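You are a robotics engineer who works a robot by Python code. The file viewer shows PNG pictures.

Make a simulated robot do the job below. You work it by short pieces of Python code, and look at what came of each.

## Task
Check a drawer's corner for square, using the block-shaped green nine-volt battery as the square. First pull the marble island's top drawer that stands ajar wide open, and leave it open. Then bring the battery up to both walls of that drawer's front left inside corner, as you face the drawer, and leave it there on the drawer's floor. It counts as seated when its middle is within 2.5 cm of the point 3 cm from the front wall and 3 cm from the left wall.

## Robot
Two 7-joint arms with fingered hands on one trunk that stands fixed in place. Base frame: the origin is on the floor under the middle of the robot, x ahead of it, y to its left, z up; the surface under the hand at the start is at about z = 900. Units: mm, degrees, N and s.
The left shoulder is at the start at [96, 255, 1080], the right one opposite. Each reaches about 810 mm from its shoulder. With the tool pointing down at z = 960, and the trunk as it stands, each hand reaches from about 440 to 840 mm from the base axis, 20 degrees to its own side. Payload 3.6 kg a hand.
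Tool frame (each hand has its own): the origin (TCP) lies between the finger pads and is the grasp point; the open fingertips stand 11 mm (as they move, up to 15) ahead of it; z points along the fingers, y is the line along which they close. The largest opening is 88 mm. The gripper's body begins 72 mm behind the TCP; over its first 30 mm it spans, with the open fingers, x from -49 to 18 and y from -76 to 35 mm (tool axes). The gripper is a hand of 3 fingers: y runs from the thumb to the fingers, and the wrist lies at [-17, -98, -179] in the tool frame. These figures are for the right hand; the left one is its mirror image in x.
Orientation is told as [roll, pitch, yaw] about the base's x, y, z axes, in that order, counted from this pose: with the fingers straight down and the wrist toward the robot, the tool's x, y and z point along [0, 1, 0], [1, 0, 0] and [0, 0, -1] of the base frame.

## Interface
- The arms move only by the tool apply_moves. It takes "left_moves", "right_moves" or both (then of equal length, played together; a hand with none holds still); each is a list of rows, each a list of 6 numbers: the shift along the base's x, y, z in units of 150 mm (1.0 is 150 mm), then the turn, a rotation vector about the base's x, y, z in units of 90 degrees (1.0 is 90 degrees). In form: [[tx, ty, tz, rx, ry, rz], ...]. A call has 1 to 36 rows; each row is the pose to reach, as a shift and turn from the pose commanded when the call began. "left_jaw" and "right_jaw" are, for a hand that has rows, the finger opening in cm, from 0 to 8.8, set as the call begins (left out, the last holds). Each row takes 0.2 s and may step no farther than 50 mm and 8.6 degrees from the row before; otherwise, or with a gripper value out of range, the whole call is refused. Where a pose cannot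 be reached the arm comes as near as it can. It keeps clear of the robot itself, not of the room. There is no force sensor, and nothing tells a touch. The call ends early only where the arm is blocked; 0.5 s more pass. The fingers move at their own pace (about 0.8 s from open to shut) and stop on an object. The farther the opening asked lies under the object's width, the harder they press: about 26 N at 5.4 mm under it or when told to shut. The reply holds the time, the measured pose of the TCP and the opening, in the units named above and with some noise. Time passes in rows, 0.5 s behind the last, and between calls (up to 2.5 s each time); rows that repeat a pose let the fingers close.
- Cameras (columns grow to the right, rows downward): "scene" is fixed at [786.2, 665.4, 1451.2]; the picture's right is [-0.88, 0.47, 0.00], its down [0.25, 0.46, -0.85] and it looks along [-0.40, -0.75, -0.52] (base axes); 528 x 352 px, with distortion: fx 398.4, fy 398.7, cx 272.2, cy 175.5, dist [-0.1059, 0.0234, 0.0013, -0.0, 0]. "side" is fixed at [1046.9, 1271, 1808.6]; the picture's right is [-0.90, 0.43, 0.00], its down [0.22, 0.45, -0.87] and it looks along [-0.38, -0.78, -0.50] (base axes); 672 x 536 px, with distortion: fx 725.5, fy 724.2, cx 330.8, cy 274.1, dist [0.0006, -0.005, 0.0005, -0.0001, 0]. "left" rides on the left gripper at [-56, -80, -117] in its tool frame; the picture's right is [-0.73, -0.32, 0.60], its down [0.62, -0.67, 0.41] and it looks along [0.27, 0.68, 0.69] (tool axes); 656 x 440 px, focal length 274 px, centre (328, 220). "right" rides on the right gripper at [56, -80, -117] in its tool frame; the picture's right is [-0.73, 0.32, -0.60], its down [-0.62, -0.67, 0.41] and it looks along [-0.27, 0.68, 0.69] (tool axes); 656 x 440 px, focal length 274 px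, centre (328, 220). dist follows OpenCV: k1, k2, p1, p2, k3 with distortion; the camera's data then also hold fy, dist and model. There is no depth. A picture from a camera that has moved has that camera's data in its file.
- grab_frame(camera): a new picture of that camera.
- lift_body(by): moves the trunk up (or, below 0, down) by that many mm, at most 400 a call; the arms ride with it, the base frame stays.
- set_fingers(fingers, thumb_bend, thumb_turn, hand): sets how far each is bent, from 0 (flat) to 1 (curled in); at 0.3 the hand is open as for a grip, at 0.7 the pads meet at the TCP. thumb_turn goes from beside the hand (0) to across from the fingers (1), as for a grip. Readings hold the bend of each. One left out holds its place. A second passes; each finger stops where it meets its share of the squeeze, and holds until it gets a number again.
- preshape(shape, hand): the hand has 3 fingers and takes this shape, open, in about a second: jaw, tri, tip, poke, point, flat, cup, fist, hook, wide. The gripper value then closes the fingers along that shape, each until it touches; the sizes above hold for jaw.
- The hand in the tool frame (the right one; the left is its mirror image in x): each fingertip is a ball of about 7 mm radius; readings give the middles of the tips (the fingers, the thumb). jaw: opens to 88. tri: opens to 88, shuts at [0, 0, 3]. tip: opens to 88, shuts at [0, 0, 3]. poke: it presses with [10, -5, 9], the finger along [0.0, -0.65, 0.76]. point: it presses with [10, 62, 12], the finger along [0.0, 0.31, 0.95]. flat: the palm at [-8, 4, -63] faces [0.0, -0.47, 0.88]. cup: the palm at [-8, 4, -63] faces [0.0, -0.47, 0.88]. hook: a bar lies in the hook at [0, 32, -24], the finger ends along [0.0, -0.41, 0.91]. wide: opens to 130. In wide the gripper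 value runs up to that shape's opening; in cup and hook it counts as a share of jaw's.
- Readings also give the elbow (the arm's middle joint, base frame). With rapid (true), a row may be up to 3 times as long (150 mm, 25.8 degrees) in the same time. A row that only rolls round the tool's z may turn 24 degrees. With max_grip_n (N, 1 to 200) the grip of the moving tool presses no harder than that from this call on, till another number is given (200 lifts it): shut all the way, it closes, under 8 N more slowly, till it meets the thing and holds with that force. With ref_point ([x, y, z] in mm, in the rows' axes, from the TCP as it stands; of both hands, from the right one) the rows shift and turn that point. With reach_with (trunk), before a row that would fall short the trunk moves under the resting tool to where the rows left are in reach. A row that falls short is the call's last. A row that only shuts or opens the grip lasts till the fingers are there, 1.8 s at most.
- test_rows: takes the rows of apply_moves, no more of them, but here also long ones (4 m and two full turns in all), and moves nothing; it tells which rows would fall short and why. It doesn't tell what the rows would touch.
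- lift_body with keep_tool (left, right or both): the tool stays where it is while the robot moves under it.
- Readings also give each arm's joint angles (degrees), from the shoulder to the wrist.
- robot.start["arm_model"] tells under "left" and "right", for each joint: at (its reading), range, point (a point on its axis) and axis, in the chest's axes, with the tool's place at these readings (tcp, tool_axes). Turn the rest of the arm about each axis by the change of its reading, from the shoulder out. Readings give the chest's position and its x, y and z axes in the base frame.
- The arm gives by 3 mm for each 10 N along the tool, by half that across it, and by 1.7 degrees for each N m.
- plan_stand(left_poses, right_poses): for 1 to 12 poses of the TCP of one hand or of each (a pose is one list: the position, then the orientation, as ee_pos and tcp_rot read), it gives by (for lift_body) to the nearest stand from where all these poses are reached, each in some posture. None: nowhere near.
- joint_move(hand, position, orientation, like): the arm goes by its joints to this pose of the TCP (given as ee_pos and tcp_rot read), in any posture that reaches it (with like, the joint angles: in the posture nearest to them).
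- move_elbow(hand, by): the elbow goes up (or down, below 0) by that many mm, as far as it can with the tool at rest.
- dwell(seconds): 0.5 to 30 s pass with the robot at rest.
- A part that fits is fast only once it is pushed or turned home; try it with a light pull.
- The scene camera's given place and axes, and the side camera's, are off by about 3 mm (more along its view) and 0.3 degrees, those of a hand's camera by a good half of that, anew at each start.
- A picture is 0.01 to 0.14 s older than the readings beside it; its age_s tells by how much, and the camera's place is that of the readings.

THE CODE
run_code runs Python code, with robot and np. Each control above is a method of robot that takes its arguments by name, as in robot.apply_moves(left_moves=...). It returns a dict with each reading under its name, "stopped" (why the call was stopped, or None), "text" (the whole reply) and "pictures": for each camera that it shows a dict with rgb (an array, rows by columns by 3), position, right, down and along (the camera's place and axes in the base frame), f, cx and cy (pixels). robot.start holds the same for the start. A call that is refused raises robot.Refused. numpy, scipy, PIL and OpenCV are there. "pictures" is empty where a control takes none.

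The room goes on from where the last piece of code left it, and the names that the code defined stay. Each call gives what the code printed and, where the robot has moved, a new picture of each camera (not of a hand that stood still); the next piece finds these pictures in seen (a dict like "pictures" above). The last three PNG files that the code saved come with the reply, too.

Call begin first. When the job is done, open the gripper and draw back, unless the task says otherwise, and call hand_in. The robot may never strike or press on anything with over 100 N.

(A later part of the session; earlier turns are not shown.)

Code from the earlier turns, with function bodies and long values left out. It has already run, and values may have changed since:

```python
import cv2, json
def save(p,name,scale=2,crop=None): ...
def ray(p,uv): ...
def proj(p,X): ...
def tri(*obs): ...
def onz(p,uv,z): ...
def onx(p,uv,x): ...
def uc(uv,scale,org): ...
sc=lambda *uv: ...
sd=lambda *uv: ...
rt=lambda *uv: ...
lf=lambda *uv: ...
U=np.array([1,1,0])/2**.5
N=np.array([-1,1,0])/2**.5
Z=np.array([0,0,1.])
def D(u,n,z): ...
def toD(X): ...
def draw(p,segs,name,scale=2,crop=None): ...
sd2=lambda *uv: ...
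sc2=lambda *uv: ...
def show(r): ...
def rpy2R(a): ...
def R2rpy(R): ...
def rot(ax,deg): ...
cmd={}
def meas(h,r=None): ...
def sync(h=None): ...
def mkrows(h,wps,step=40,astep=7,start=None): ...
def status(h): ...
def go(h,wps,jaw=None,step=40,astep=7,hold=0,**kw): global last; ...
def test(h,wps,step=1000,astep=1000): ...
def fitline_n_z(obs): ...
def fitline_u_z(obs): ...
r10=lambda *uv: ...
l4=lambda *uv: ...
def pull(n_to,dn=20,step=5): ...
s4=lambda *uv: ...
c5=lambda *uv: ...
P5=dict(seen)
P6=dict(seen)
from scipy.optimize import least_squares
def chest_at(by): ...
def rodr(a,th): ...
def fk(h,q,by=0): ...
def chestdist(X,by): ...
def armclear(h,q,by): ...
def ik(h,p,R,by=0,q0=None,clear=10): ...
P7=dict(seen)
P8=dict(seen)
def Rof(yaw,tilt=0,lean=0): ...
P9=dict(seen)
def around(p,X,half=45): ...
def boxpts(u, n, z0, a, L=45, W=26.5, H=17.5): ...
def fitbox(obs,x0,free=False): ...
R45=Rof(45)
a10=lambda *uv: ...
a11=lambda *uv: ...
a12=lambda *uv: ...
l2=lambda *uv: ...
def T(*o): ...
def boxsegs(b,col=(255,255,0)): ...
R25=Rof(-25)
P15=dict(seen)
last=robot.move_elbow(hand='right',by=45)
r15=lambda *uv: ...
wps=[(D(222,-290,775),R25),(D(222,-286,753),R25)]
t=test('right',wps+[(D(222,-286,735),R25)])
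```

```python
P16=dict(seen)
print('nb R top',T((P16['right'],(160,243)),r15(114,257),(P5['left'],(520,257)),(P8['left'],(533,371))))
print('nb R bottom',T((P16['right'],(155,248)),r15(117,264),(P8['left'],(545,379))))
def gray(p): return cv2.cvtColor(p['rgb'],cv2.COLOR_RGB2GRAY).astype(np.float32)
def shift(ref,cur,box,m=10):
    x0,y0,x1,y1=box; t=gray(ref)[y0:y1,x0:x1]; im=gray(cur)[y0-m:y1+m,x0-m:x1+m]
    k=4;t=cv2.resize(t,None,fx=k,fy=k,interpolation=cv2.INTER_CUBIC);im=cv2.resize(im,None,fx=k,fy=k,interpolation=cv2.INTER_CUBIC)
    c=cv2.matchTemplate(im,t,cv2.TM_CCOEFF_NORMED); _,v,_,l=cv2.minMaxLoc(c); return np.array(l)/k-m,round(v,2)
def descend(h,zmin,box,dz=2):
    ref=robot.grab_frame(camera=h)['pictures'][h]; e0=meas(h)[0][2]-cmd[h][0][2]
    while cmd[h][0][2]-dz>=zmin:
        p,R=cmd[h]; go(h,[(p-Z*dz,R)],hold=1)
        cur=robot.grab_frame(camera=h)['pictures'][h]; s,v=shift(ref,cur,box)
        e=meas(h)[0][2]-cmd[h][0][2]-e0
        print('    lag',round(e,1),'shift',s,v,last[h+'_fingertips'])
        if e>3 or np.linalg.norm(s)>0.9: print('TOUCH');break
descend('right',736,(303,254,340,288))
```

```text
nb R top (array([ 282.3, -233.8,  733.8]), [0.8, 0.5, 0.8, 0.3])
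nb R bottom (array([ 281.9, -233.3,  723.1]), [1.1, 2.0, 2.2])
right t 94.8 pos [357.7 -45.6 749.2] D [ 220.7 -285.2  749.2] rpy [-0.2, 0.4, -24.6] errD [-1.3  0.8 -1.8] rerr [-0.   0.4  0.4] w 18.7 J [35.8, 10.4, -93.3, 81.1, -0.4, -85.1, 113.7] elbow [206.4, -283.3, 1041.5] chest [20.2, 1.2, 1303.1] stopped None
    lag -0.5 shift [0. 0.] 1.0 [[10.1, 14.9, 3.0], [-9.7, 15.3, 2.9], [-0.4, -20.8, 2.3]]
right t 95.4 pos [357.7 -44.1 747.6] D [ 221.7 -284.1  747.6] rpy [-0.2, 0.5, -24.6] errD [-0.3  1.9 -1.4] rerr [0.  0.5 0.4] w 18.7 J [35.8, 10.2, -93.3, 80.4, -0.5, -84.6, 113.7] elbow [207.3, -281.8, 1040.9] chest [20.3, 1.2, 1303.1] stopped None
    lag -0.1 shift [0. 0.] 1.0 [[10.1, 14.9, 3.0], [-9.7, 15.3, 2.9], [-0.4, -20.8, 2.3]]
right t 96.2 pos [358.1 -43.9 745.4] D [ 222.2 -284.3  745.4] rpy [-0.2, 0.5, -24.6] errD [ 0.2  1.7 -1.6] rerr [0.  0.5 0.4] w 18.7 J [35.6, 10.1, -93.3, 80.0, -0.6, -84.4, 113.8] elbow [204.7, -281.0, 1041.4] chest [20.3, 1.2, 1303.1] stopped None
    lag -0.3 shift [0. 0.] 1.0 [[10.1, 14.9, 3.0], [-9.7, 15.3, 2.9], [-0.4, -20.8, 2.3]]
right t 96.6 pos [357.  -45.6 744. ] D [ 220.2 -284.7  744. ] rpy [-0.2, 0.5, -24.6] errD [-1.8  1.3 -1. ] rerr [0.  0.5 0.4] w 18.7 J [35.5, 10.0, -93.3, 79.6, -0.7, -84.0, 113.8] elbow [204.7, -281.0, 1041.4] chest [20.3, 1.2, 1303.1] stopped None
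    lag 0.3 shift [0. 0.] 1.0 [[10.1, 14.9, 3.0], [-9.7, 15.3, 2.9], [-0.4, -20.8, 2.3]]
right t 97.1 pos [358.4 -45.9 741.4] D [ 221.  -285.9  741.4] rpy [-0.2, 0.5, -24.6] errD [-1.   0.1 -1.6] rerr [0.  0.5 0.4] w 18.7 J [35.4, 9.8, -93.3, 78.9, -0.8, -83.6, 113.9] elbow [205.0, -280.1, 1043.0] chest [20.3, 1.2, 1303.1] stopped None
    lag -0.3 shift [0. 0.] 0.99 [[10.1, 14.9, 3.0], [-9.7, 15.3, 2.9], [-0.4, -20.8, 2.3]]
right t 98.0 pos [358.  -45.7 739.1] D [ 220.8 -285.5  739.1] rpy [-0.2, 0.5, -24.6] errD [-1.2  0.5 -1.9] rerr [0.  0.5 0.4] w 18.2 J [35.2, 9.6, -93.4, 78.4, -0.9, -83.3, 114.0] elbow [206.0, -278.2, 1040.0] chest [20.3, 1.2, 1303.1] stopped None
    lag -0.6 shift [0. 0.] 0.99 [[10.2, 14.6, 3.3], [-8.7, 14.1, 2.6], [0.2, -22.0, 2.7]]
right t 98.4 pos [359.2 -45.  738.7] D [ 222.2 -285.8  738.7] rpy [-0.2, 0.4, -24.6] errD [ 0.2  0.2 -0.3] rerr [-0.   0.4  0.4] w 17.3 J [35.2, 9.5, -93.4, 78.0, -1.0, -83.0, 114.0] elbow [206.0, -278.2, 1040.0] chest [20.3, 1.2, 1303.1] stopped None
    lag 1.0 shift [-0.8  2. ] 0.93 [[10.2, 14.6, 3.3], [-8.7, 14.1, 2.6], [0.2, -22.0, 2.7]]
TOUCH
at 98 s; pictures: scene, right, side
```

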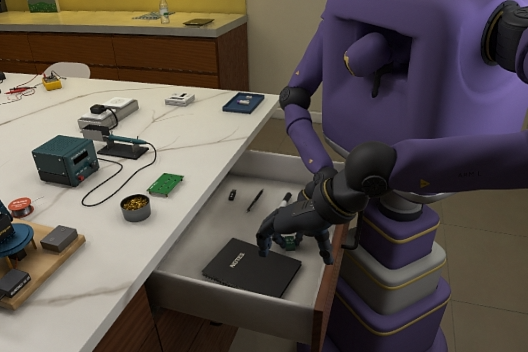

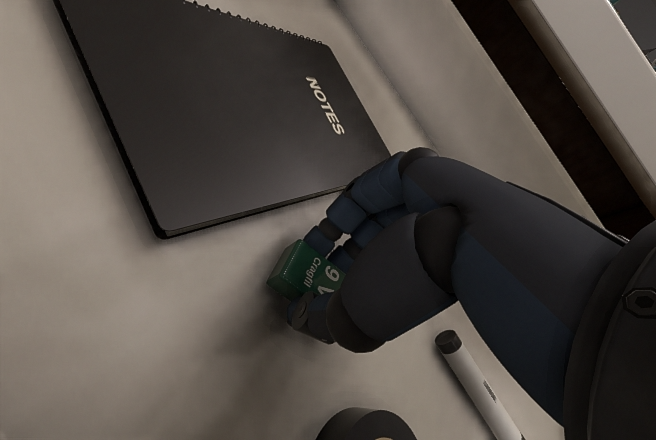

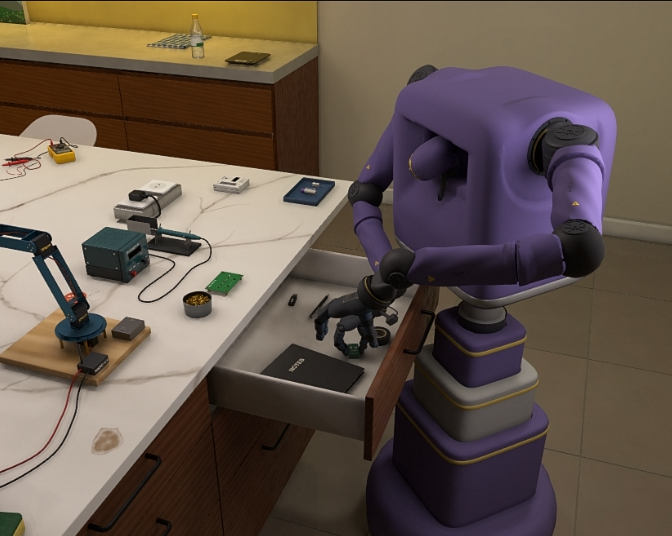

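```python
p,R=cmd['right']
go('right',[(p,R)],jaw=4.6,hold=3)
go('right',[(p+Z*35,R)],step=7,hold=1)
P17={'right':robot.grab_frame(camera='right')['pictures']['right']}
save(P17['right'],'a.png',3,(180,180,440,400))
```

```text
right t 100.2 pos [359.1 -44.8 738.9] D [ 222.2 -285.6  738.9] rpy [-0.2, 0.5, -24.6] errD [ 0.2  0.4 -0.1] rerr [0.  0.5 0.4] w 47.5 J [35.2, 9.5, -93.4, 78.1, -1.0, -83.0, 114.0] elbow [206.0, -278.2, 1040.0] chest [20.2, 1.2, 1303.1] stopped None
right t 101.5 pos [358.9 -45.9 772. ] D [ 221.3 -286.2  772. ] rpy [-0.2, 0.5, -24.6] errD [-0.7 -0.2 -2. ] rerr [0.  0.5 0.4] w 47.5 J [37.4, 11.9, -92.7, 86.6, 0.9, -89.0, 112.7] elbow [212.5, -286.5, 1047.4] chest [20.3, 1.1, 1302.5] stopped None
at 102 s; pictures: scene, right, side, a.png
```

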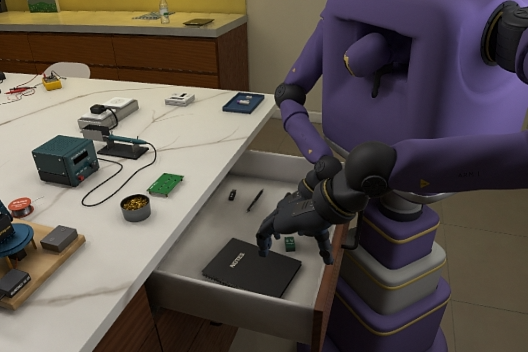

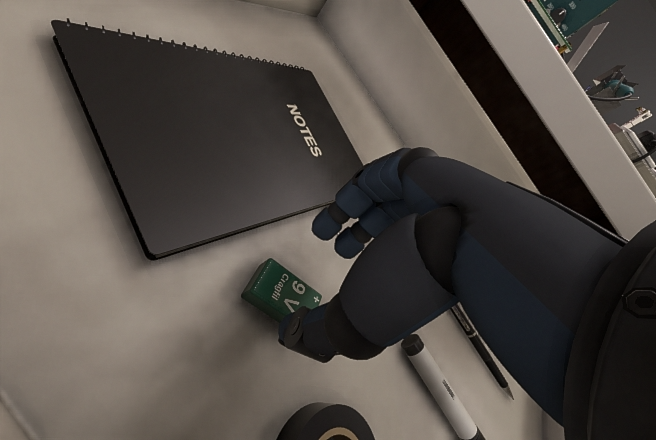

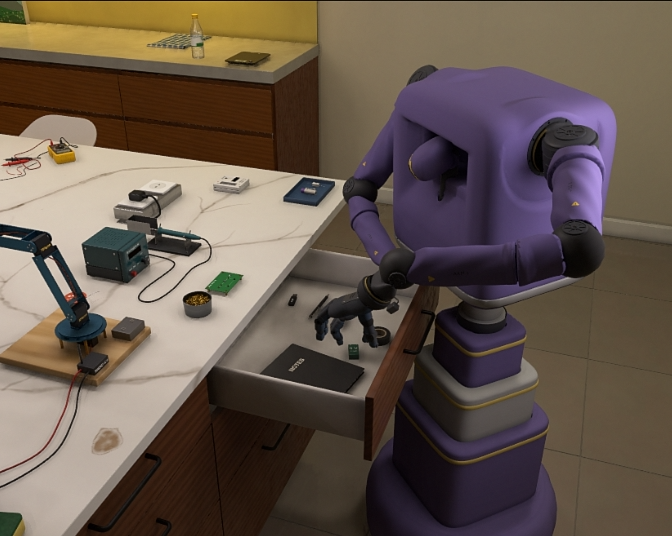

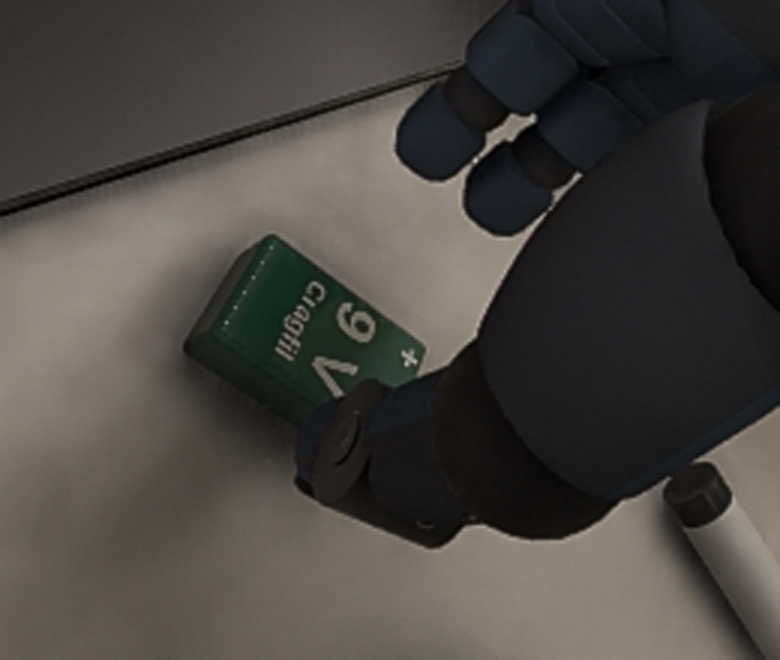

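```python
wps=[(D(215,-315,805),Rof(-10)),(D(195,-360,860),Rof(15)),(D(150,-400,980),Rof(35)),(D(60,-460,1040),R45)]
t=test('right',wps)
if 'every row' in t['text']: go('right',wps,step=25,astep=5,hold=1,jaw=6.0)
last=robot.dwell(seconds=0.5); sync()
wps=[(D(380,-270,960),Rof(-50)),(D(280,-300,860),Rof(-50)),(D(235,-295,810),Rof(-40))]
t=test('left',wps+[(D(222,-286,775),R25),(D(222,-286,736),R25)])
if 'every row' in t['text']: go('left',wps,step=25,astep=5,hold=2,jaw=5.0)
print(armclear('left',last['left_joint angles'],0))
```

```text
every row is in reach
right fingertips at the last pose, as now bent (base frame): [[382.0, -253.0, 1035.0], [396.0, -268.0, 1035.0], [344.0, -305.0, 1036.0]]
right t 106.5 pos [ 364.8 -282.5 1039.5] D [  58.2 -457.7 1039.5] rpy [0.2, 0.2, 45.2] errD [-1.8  2.3 -0.5] rerr [-0.   0.3  0.2] w 62.7 J [87.6, 82.5, -102.7, 131.3, 73.4, -40.7, 7.4] elbow [106.6, -561.0, 1288.4] chest [18.9, 0.1, 1302.2] stopped None
every row is in reach
left fingertips at the last pose, as now bent (base frame): [[401.0, -75.0, 733.0], [409.0, -57.0, 733.0], [312.0, -22.0, 735.0]]
left t 111.9 pos [374.8 -41.1 809.5] D [ 236.  -294.1  809.5] rpy [0.0, 0.1, -40.1] errD [ 1.   0.9 -0.5] rerr [ 0.1  0.1 -0.1] w 49.8 J [44.8, 14.7, -91.7, 89.1, 13.3, -51.5, 54.0] elbow [244.9, 306.7, 1074.0] chest [18.6, -1.7, 1302.1] stopped None
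25.60368387518139
at 112 s; pictures: scene, right, left, side
```

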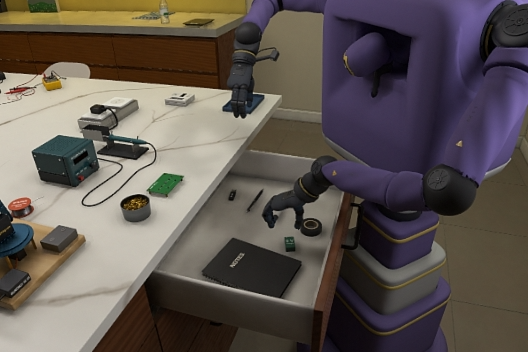

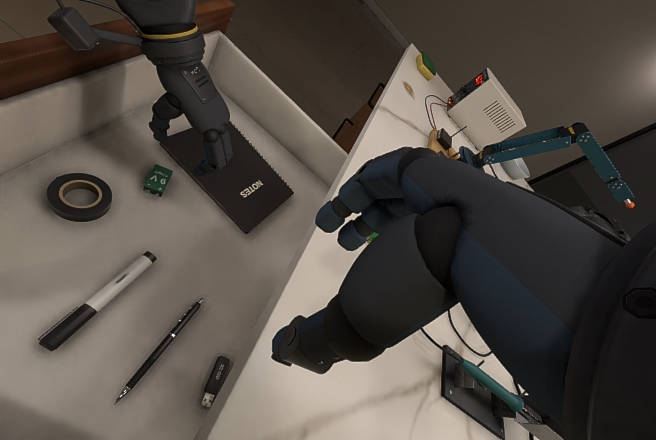

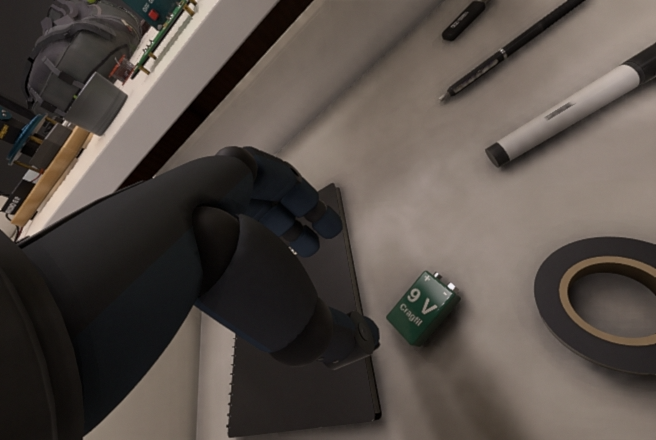

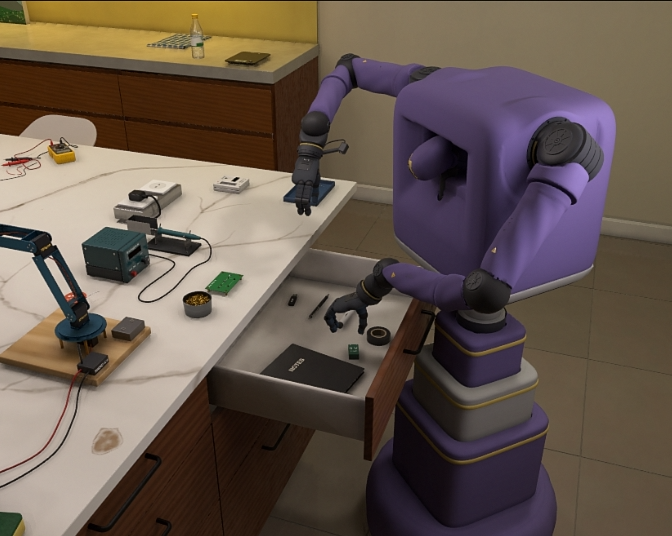

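```python
P18=dict(seen)
c18=(375,255,475,355)
b=boxpts(221,-283.5,724,-70,44.6,25.3,16.5)
draw(P18['left'],boxsegs(b),'a.png',9,c18)
save(P18['left'],'b.png',9,c18)
save(P18['right'],'c.png',4,(0,0,260,220))
```

```text
at 112 s; pictures: a.png, b.png, c.png
```

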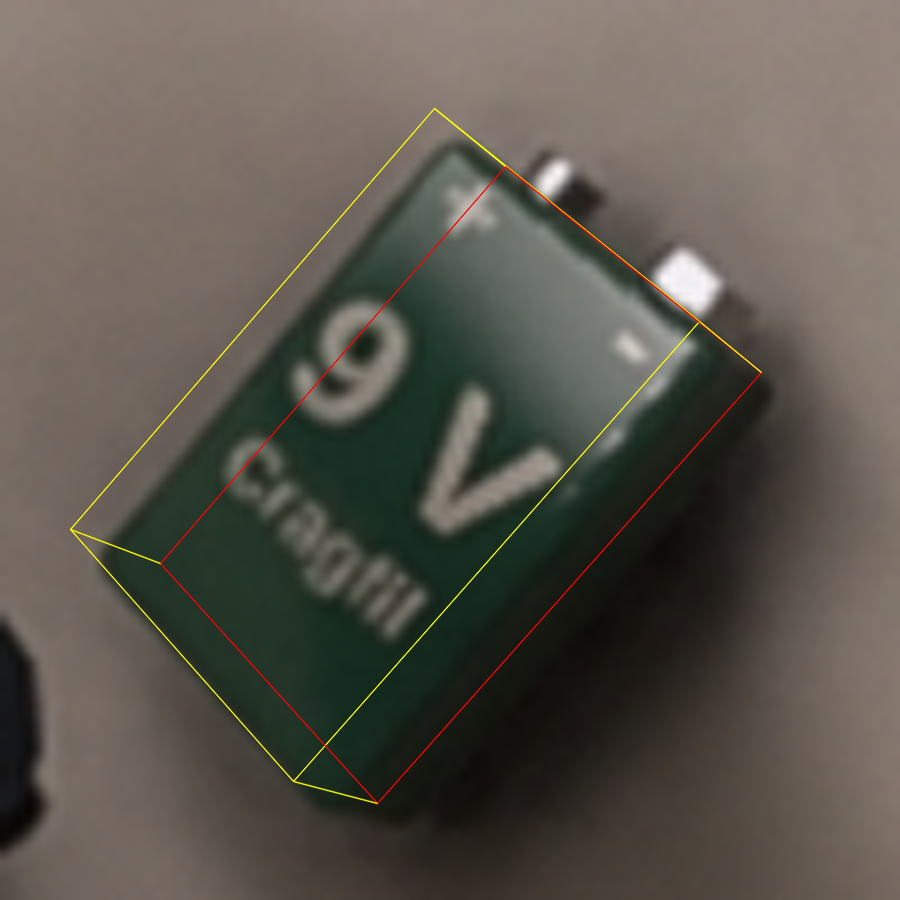

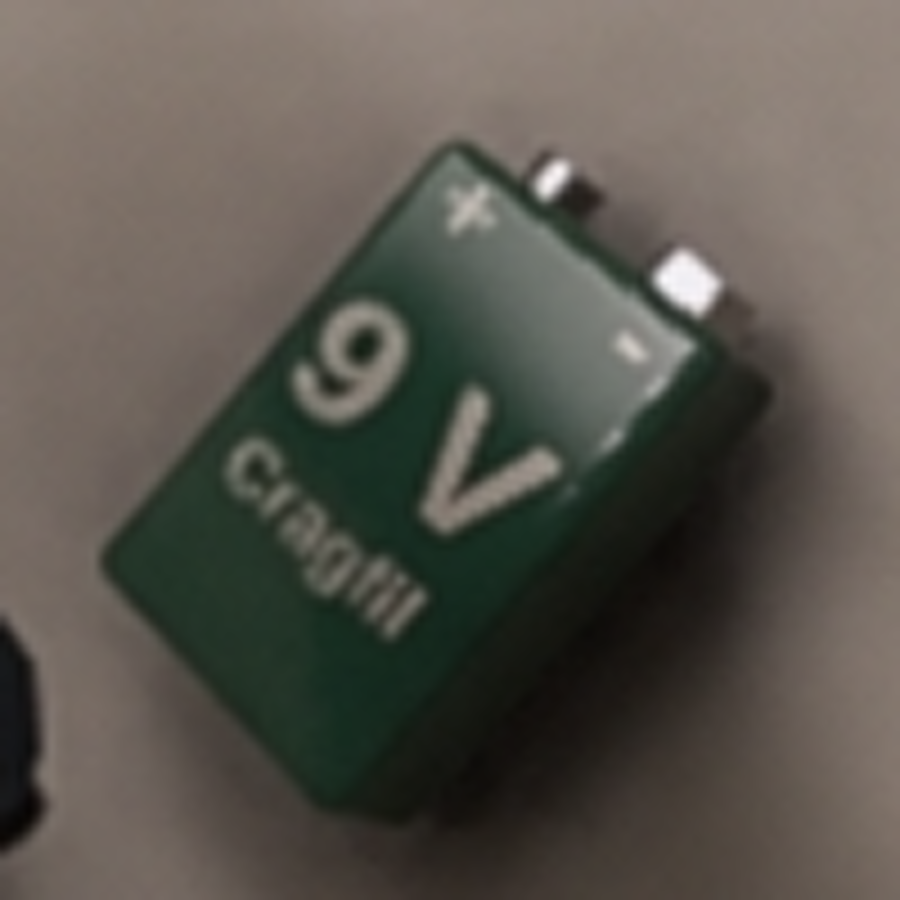

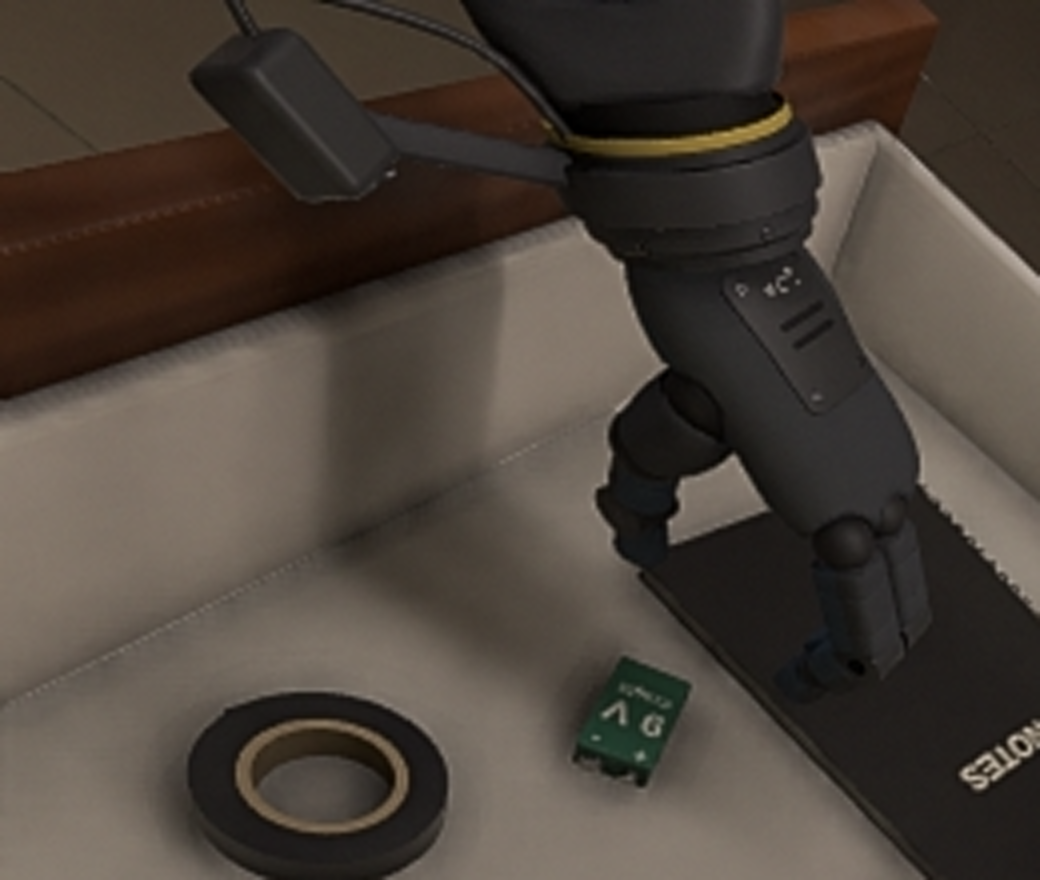

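```python
o18=[(P18['left'],k,uc(uv,9,c18[:2])) for k,uv in dict(A=(95,562),B=(455,135),C=(725,345),D=(325,812),c=(778,390),d=(405,830)).items()]
def fitflat(obs,x0,z0=724):
    def f(x):
        b=boxpts(x[0],x[1],z0,x[2],44.8,25.4,16.5); return np.concatenate([proj(p,b[k])[0]-np.array(uv) for p,k,uv in obs])
    s=least_squares(f,x0);return s.x.round(1),np.sqrt(np.mean(s.fun**2)).round(2)
x,e=fitflat(o18,(221,-283,-70));print(x,e)
o17=[(P17['right'],k,uc(uv,3,(180,180))) for k,uv in dict(A=(272,231),B=(427,346),d=(181,348),a=(240,256)).items()]
print(fitflat(o17,(221,-283,-70)))
sync('left')
yawb=x[2]+45; RL=Rof(yawb); pbL=D(221.5,-283,738)
wps=[(pbL+Z*35,RL),(pbL+Z*8,RL)]
t=test('left',wps+[(pbL,RL)])
if 'every row' in t['text']: go('left',wps,step=9,astep=3,hold=2,jaw=4.6)
print(armclear('left',last['left_joint angles'],0),last['left_fingertips'])
```

```text
[ 220.3 -281.   -69. ] 0.51
(array([ 222.1, -280.1,  -69.4]), np.float64(0.71))
every row is in reach
left fingertips at the last pose, as now bent (base frame): [[381.0, -66.0, 736.0], [390.0, -47.0, 736.0], [326.0, -30.0, 736.0]]
left t 114.2 pos [355.3 -42.9 746.7] D [ 220.9 -281.6  746.7] rpy [-0.1, 0.3, -24.2] errD [-0.6  1.4  0.7] rerr [ 0.   0.3 -0.2] w 45.3 J [34.2, 8.4, -89.6, 77.2, -2.9, -54.4, 71.0] elbow [200.2, 271.7, 1041.8] chest [18.3, -1.9, 1302.5] stopped None
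-7.456678730203464 [[-9.4, 29.9, 2.5], [9.6, 30.3, 2.8], [0.8, -30.5, 1.1]]
at 114 s; pictures: scene, left, side
```

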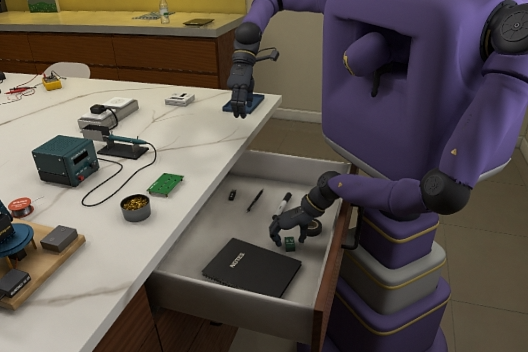

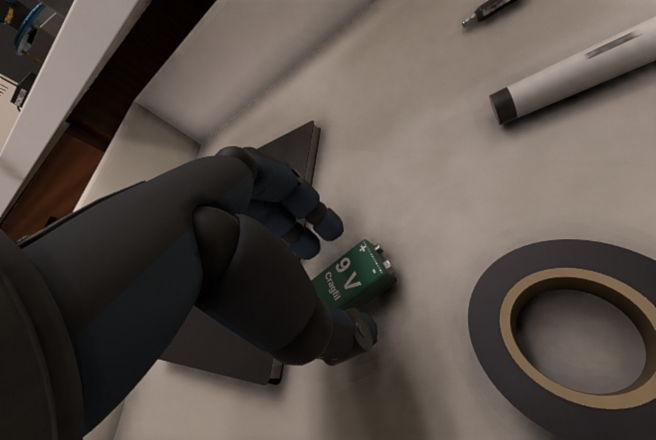

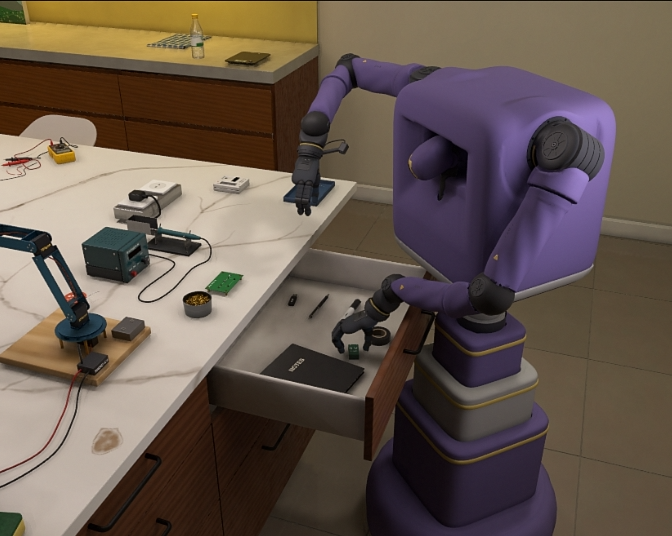

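```python
p,R=cmd['left']
go('left',[(p-Z*8.5,R)],step=3,hold=2)
grip_z_L=meas('left')[0][2]
p,R=cmd['left']
go('left',[(p,R)],jaw=0,hold=3,max_grip_n=14)
print(last['left_fingertips'])
P19={'left':robot.grab_frame(camera='left')['pictures']['left']}
if 15<last['left_width']<28:
    go('left',[(p+Z*25,R)],step=5,hold=2); print(last['left_fingertips'])
P20={'left':robot.grab_frame(camera='left')['pictures']['left']}
c19=(290,200,410,340)
save(P19['left'],'a.png',6,c19);save(P20['left'],'b.png',6,c19)
```

```text
left t 115.3 pos [357.  -43.3 737.8] D [ 221.8 -283.1  737.8] rpy [-0.1, 0.3, -24.2] errD [ 0.3 -0.1  0.3] rerr [ 0.   0.3 -0.2] w 45.3 J [33.7, 7.7, -89.6, 74.9, -3.6, -52.9, 71.3] elbow [199.3, 266.6, 1035.8] chest [18.3, -1.9, 1302.5] stopped None
left t 117.1 pos [357.1 -43.2 737.8] D [ 222.  -283.1  737.8] rpy [-0.1, 0.3, -24.2] errD [ 0.5 -0.1  0.3] rerr [ 0.   0.3 -0.2] w 20.5 J [33.7, 7.7, -89.6, 74.9, -3.6, -52.9, 71.3] elbow [199.3, 266.6, 1035.8] chest [18.4, -1.9, 1302.5] stopped None
[[-9.6, 16.8, 2.7], [10.4, 16.6, 3.0], [-0.2, -20.2, 1.6]]
left t 118.6 pos [356.2 -43.6 763.1] D [ 221.  -282.7  763.1] rpy [0.0, 0.3, -24.2] errD [-0.5  0.3  0.6] rerr [ 0.1  0.3 -0.2] w 19.8 J [34.7, 9.5, -88.6, 81.2, -1.8, -57.4, 69.5] elbow [202.8, 276.0, 1040.3] chest [18.4, -1.8, 1302.5] stopped None
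[[-9.6, 15.8, 2.8], [10.9, 16.3, 3.0], [-0.2, -20.2, 1.6]]
at 119 s; pictures: scene, left, side, a.png, b.png
```

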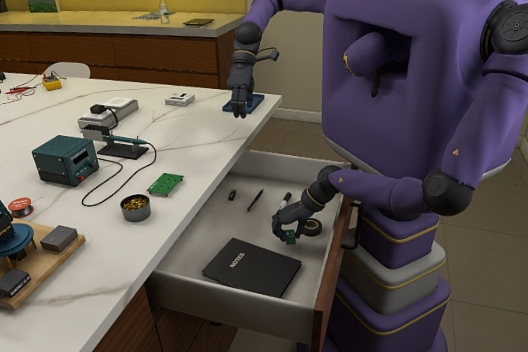

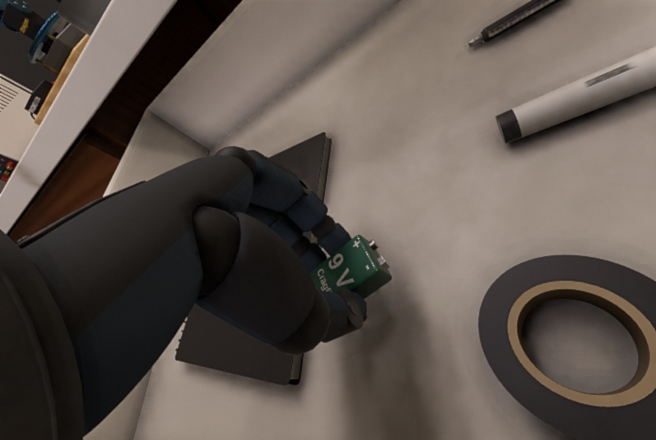

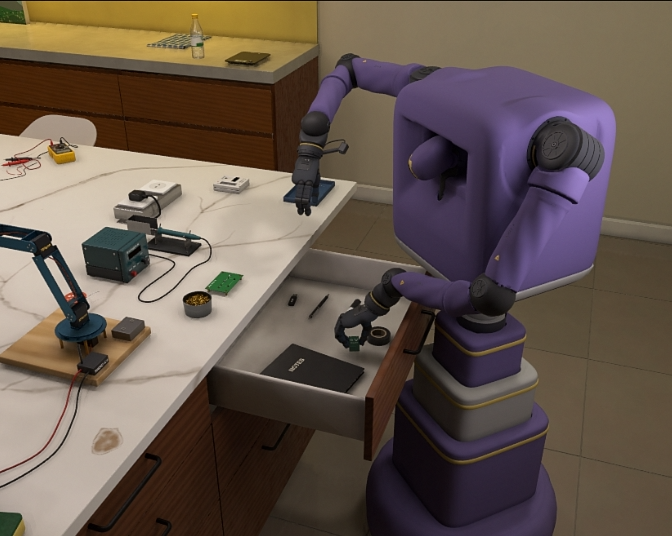

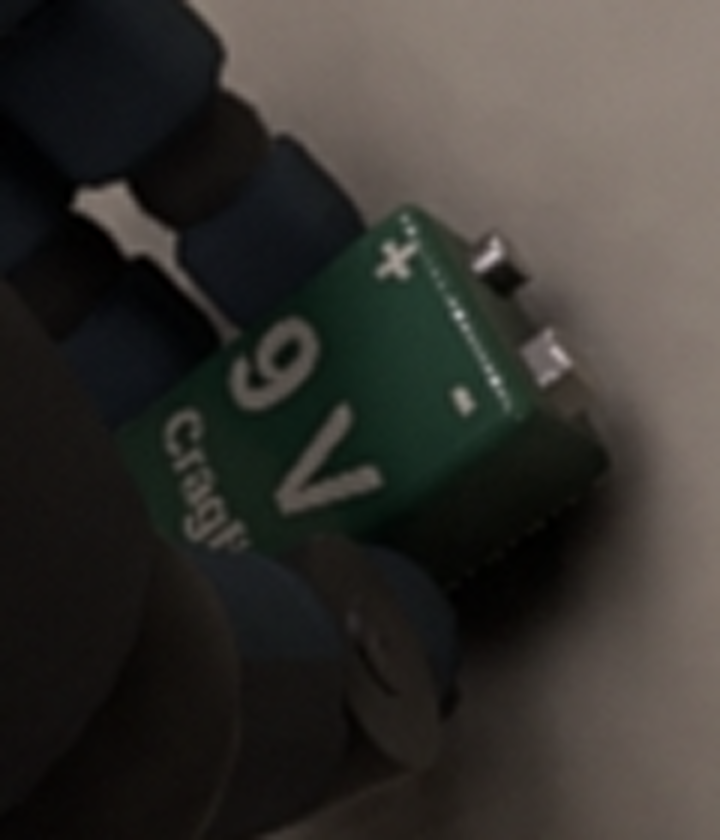

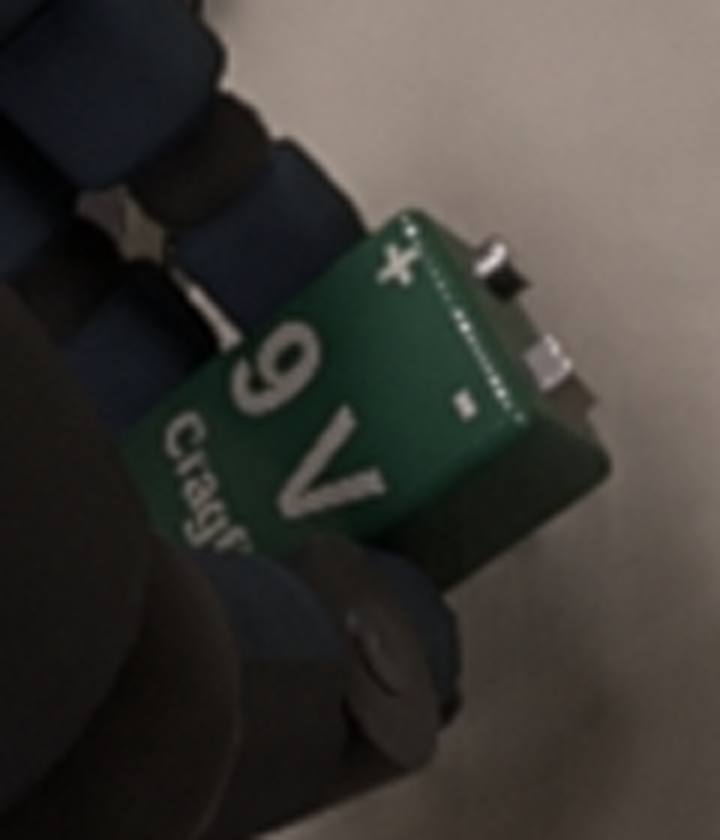

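```python
sync('left')
wps=[(D(240,-295,800),Rof(-28)),(D(340,-290,805),Rof(-5)),(D(400,-255,800),Rof(35)),(D(422,-232,790),R45)]
t=test('left',wps+[(D(428,-225,736),R45)])
if 'every row' in t['text']: go('left',wps,step=15,astep=4,hold=2)
print(armclear('left',last['left_joint angles'],0),last['left_fingertips'])
```

```text
every row is in reach
left fingertips at the last pose, as now bent (base frame): [[480.0, 148.0, 733.0], [466.0, 162.0, 733.0], [448.0, 129.0, 734.0]]
left t 123.7 pos [462.8 134.6 789.3] D [ 422.4 -232.1  789.3] rpy [-0.1, -0.6, 45.2] errD [ 0.4 -0.1 -0.7] rerr [ 0.4 -0.5  0.2] w 19.8 J [33.6, 12.8, -66.5, 75.4, -2.9, -88.1, 104.7] elbow [207.6, 295.4, 1042.0] chest [18.7, -1.6, 1301.8] stopped None
22.412187995773536 [[-9.6, 15.8, 2.8], [10.9, 16.3, 3.0], [-0.2, -20.2, 1.6]]
at 124 s; pictures: scene, left, side
```

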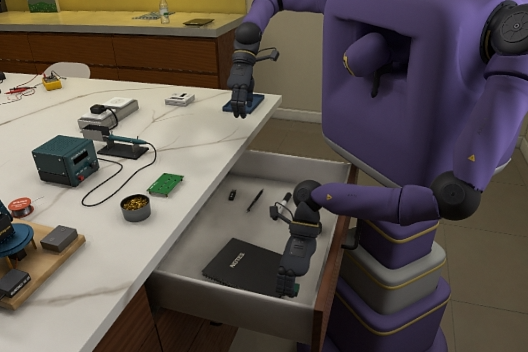

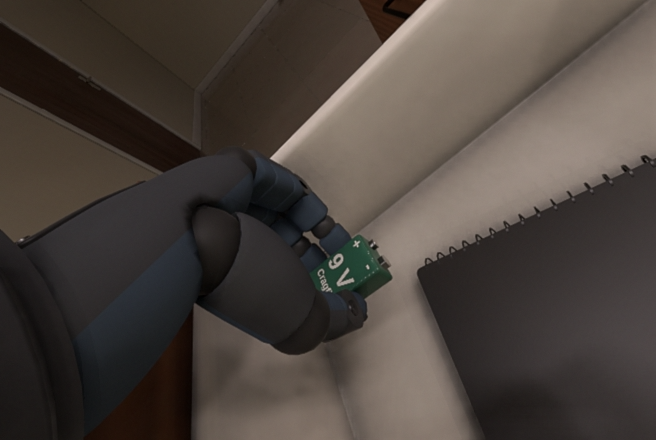

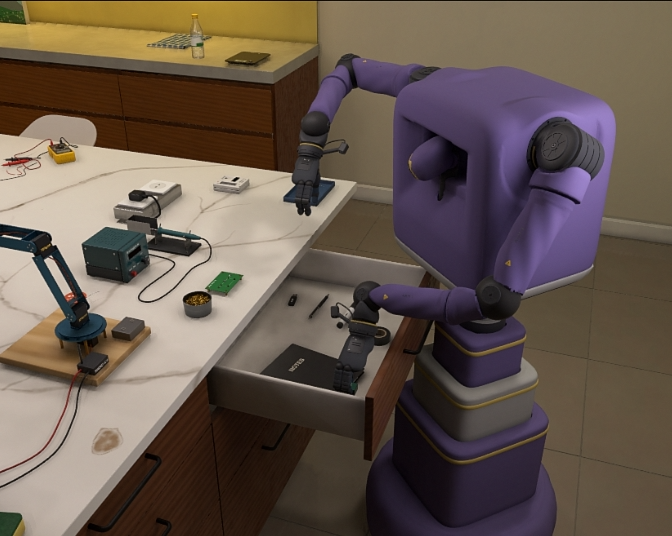

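```python
P21=dict(seen); P21['right']=robot.grab_frame(camera='right')['pictures']['right']
ul,nw,zf=489.5,-170,724
wall=[([D(ul,-450,zf),D(ul,nw,zf),D(250,nw,zf)],(0,255,0)),([D(ul,nw,zf),D(ul,nw,832)],(0,255,0)),([D(ul,-450,832),D(ul,nw,832),D(250,nw,832)],(255,255,0))]
draw(P21['right'],wall,'a.png',5,(100,0,320,200))
draw(P21['scene'],wall,'b.png',6,(230,170,390,340))
draw(P21['left'],wall,'c.png',2,(150,0,656,440))
```

```text
at 124 s; pictures: a.png, b.png, c.png
```

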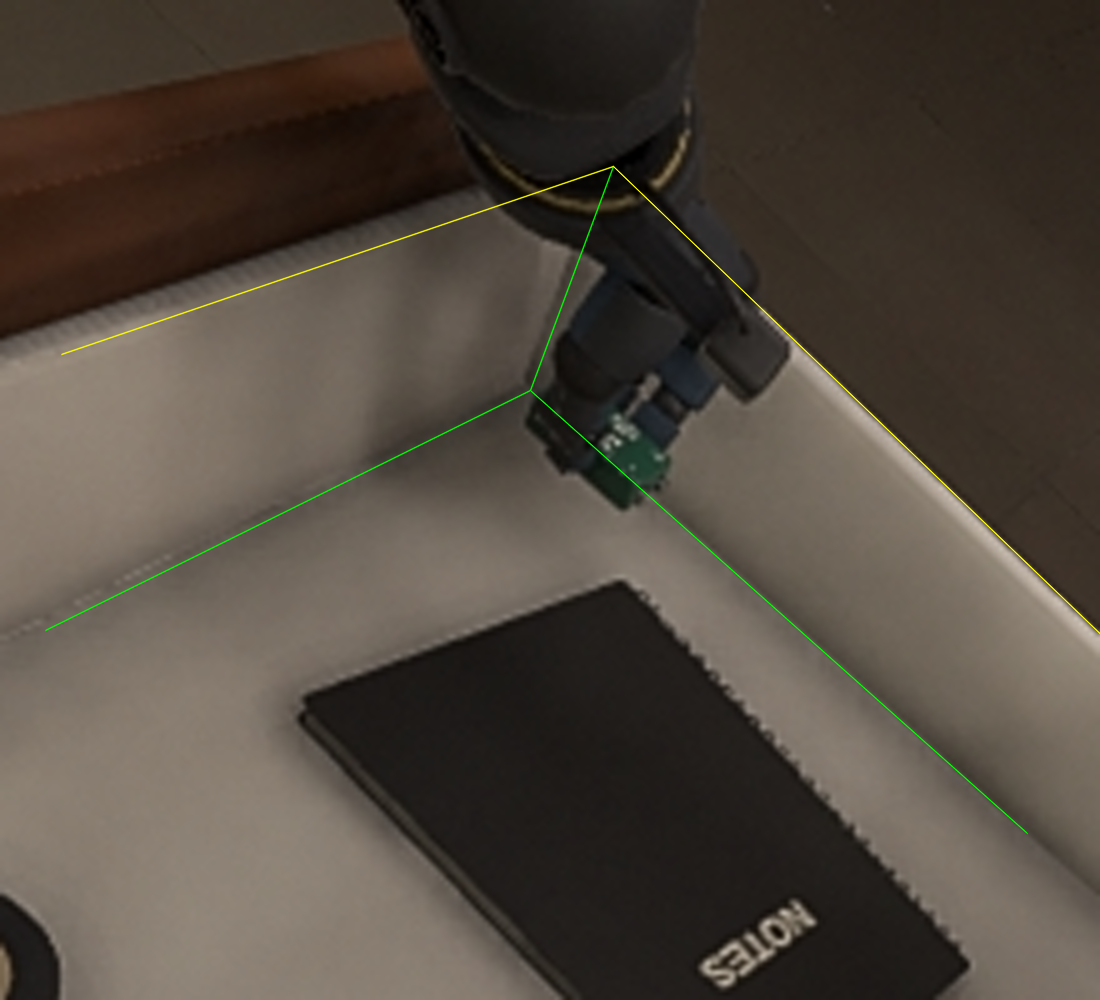

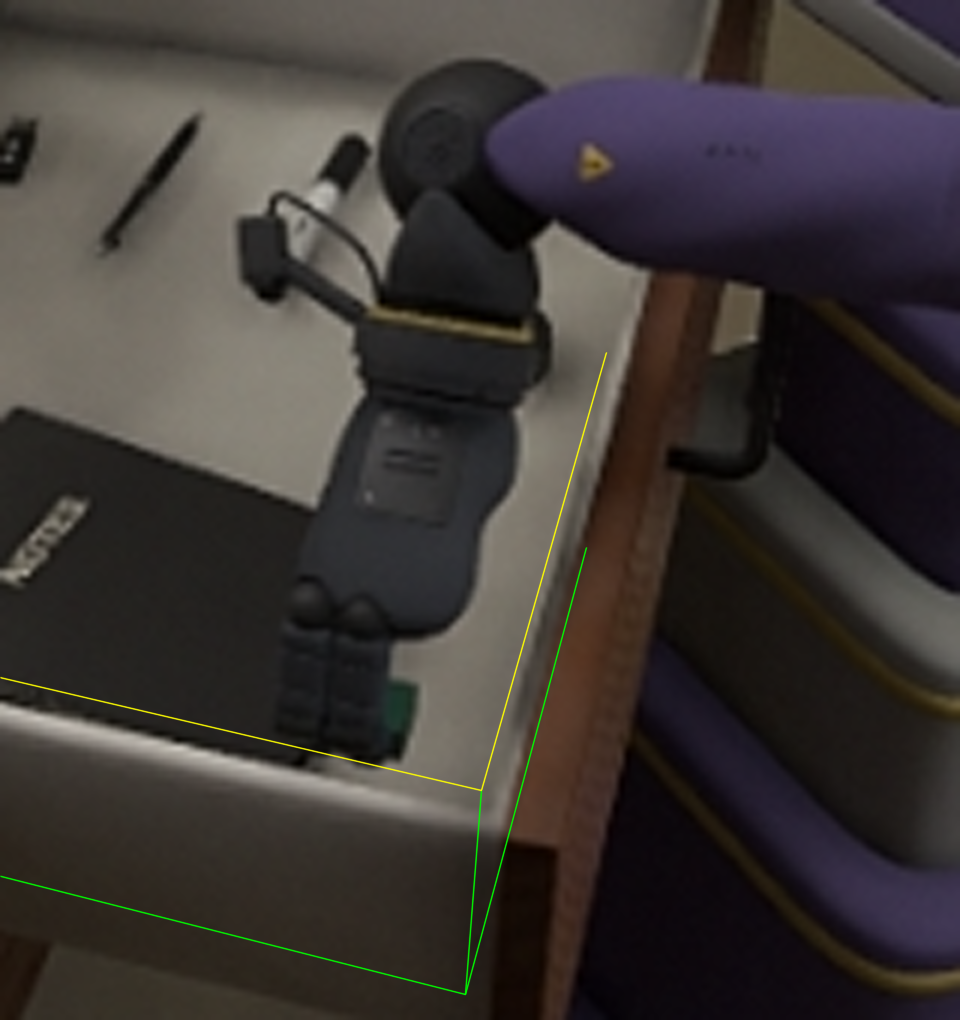

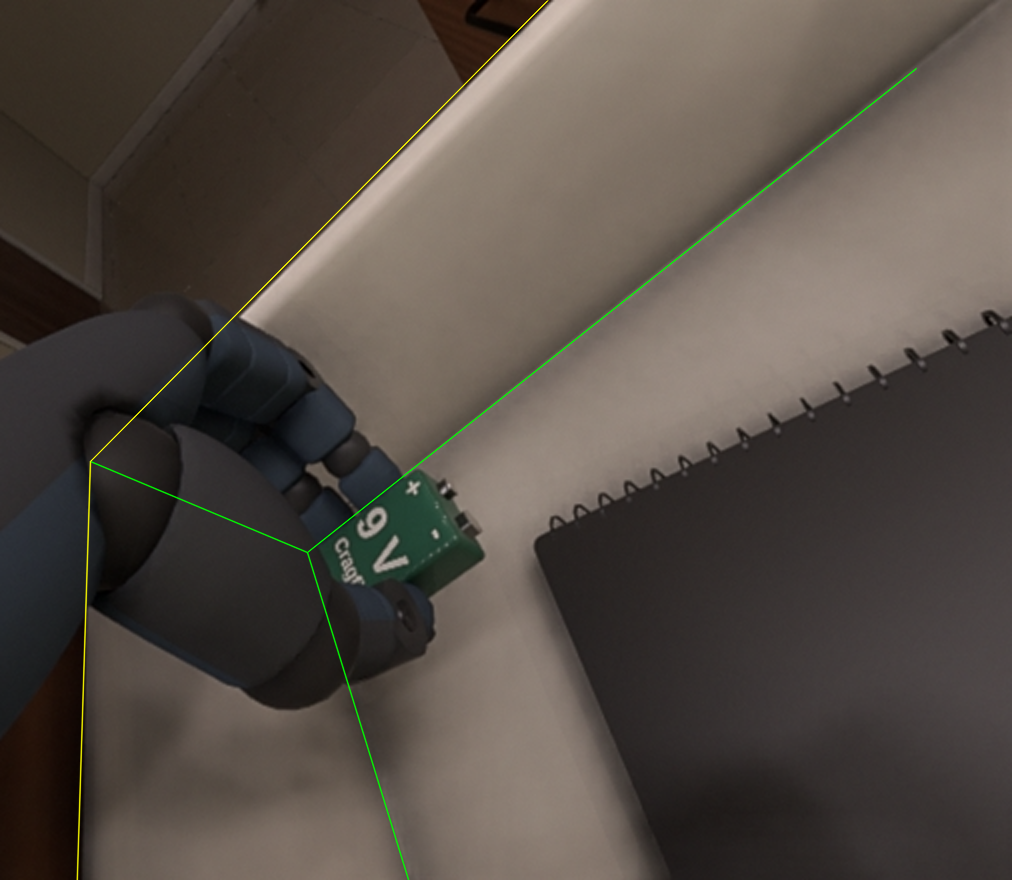

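```python
sync('left')
go('left',[(D(428,-224,770),R45),(D(428,-224,745),R45)],step=7,hold=2)
descend('left',734,(322,240,385,290))
```

```text
left t 125.8 pos [462.6 144.8 744.9] D [ 429.5 -224.7  744.9] rpy [0.4, 0.0, 45.2] errD [ 1.5 -0.7 -0.1] rerr [0.3 0.3 0.2] w 19.8 J [32.3, 10.6, -66.6, 65.3, -4.3, -79.7, 105.9] elbow [202.5, 285.4, 1038.9] chest [18.7, -1.5, 1301.8] stopped None
left t 126.3 pos [463.1 144.1 744.6] D [ 429.4 -225.6  744.6] rpy [0.4, 0.0, 45.2] errD [ 1.4 -1.6  1.6] rerr [0.3 0.3 0.2] w 19.8 J [32.2, 10.4, -66.7, 64.9, -4.4, -79.4, 106.0] elbow [202.2, 285.7, 1037.3] chest [18.7, -1.6, 1301.8] stopped None
    lag 1.7 shift [0. 0.] 1.0 [[-9.6, 15.8, 2.8], [10.9, 16.3, 3.0], [-0.2, -20.2, 1.6]]
left t 126.8 pos [461.7 142.8 741. ] D [ 427.4 -225.5  741. ] rpy [0.4, 0.0, 45.2] errD [-0.6 -1.5  0. ] rerr [0.3 0.3 0.2] w 19.8 J [32.2, 10.2, -66.7, 64.4, -4.5, -79.2, 106.1] elbow [201.7, 282.5, 1037.1] chest [18.7, -1.6, 1301.8] stopped None
    lag 0.1 shift [0. 0.] 1.0 [[-9.6, 15.8, 2.8], [10.9, 16.3, 3.0], [-0.2, -20.2, 1.6]]
left t 127.3 pos [462.  144.9 739.5] D [ 429.1 -224.2  739.5] rpy [0.4, 0.0, 45.2] errD [ 1.1 -0.2  0.5] rerr [0.3 0.3 0.2] w 19.8 J [32.1, 10.1, -66.7, 63.9, -4.6, -78.7, 106.2] elbow [203.6, 285.8, 1038.9] chest [18.7, -1.5, 1301.8] stopped None
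    lag 0.6 shift [0. 0.] 1.0 [[-9.6, 15.8, 2.8], [10.9, 16.3, 3.0], [-0.2, -20.2, 1.6]]
left t 128.0 pos [460.4 144.5 737.8] D [ 427.7 -223.4  737.8] rpy [0.4, 0.0, 45.2] errD [-0.3  0.6  0.8] rerr [0.3 0.3 0.2] w 19.8 J [32.1, 9.9, -66.7, 63.3, -4.7, -78.4, 106.4] elbow [200.8, 279.3, 1038.4] chest [18.6, -1.6, 1301.8] stopped None
    lag 0.9 shift [0. 0.] 0.98 [[-9.6, 15.8, 2.8], [10.9, 16.3, 3.0], [-0.2, -20.2, 1.6]]
left t 128.4 pos [460.3 144.4 737.5] D [ 427.6 -223.4  737.5] rpy [0.4, -0.1, 45.1] errD [-0.4  0.6  2.5] rerr [0.4 0.2 0.1] w 19.8 J [32.0, 9.8, -66.8, 63.2, -4.9, -78.2, 106.5] elbow [200.3, 278.9, 1036.8] chest [18.4, -1.6, 1301.9] stopped None
    lag 2.6 shift [-0.2  0. ] 0.97 [[-9.6, 15.8, 2.8], [10.9, 16.3, 3.0], [-0.2, -20.2, 1.6]]
at 128 s; pictures: scene, left, side
```

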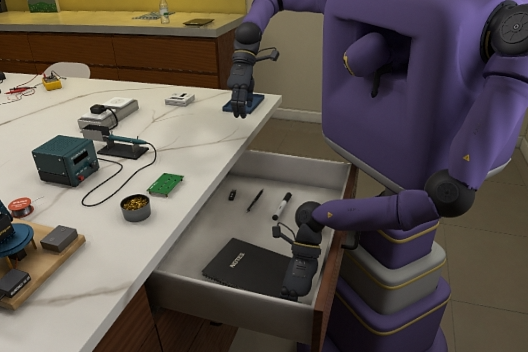

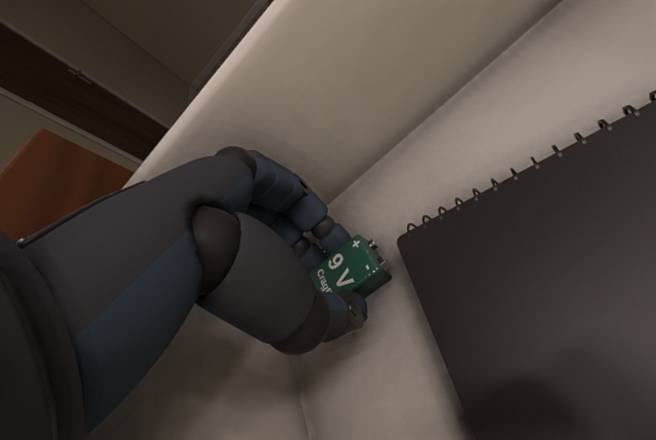

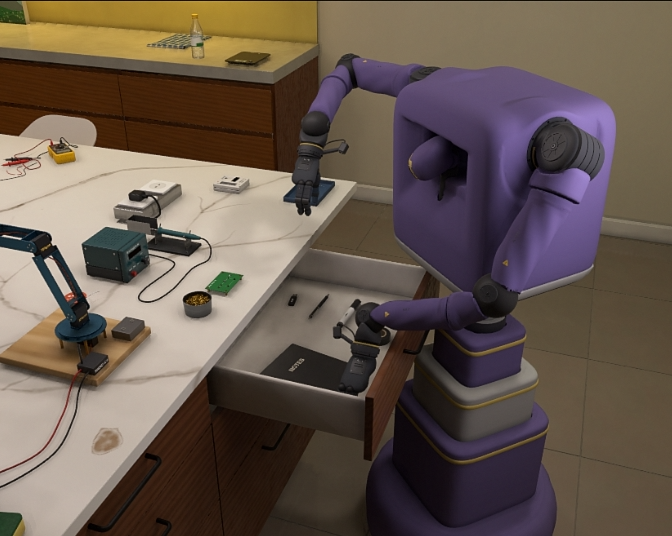

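```python
P22=dict(seen)
p,R=cmd['left']
go('left',[(p+Z*2,R)])
p,R=cmd['left']
go('left',[(p,R)],jaw=4.0,hold=3)
go('left',[(p+Z*30,R),(p+Z*70-U*25-N*20,R)],step=8,hold=2)
P23={'left':robot.grab_frame(camera='left')['pictures']['left'],'right':robot.grab_frame(camera='right')['pictures']['right']}
save(P23['right'],'a.png',5,(100,0,320,200))
```

```text
left t 128.8 pos [460.3 144.4 737.6] D [ 427.6 -223.4  737.6] rpy [0.3, -0.2, 45.1] errD [-0.4  0.6  0.6] rerr [0.4 0.1 0.1] w 19.8 J [32.0, 9.8, -66.7, 63.3, -4.9, -78.3, 106.4] elbow [200.3, 278.9, 1036.8] chest [18.5, -1.6, 1301.8] stopped None
left t 130.6 pos [460.2 144.  737.3] D [ 427.2 -223.6  737.3] rpy [0.3, -0.1, 45.1] errD [-0.8  0.4  0.3] rerr [0.3 0.1 0.1] w 40.0 J [32.0, 9.7, -66.7, 63.2, -4.8, -78.3, 106.4] elbow [200.3, 278.9, 1036.8] chest [18.7, -1.6, 1301.8] stopped None
left t 133.3 pos [456.9 112.8 807.9] D [ 402.8 -243.3  807.9] rpy [0.3, -0.1, 45.1] errD [-0.2  0.7  0.9] rerr [0.3 0.1 0.1] w 40.0 J [34.0, 10.8, -65.9, 78.2, -2.9, -93.0, 103.6] elbow [210.5, 286.3, 1043.4] chest [18.8, -2.0, 1302.7] stopped None
at 133 s; pictures: scene, left, side, a.png
```

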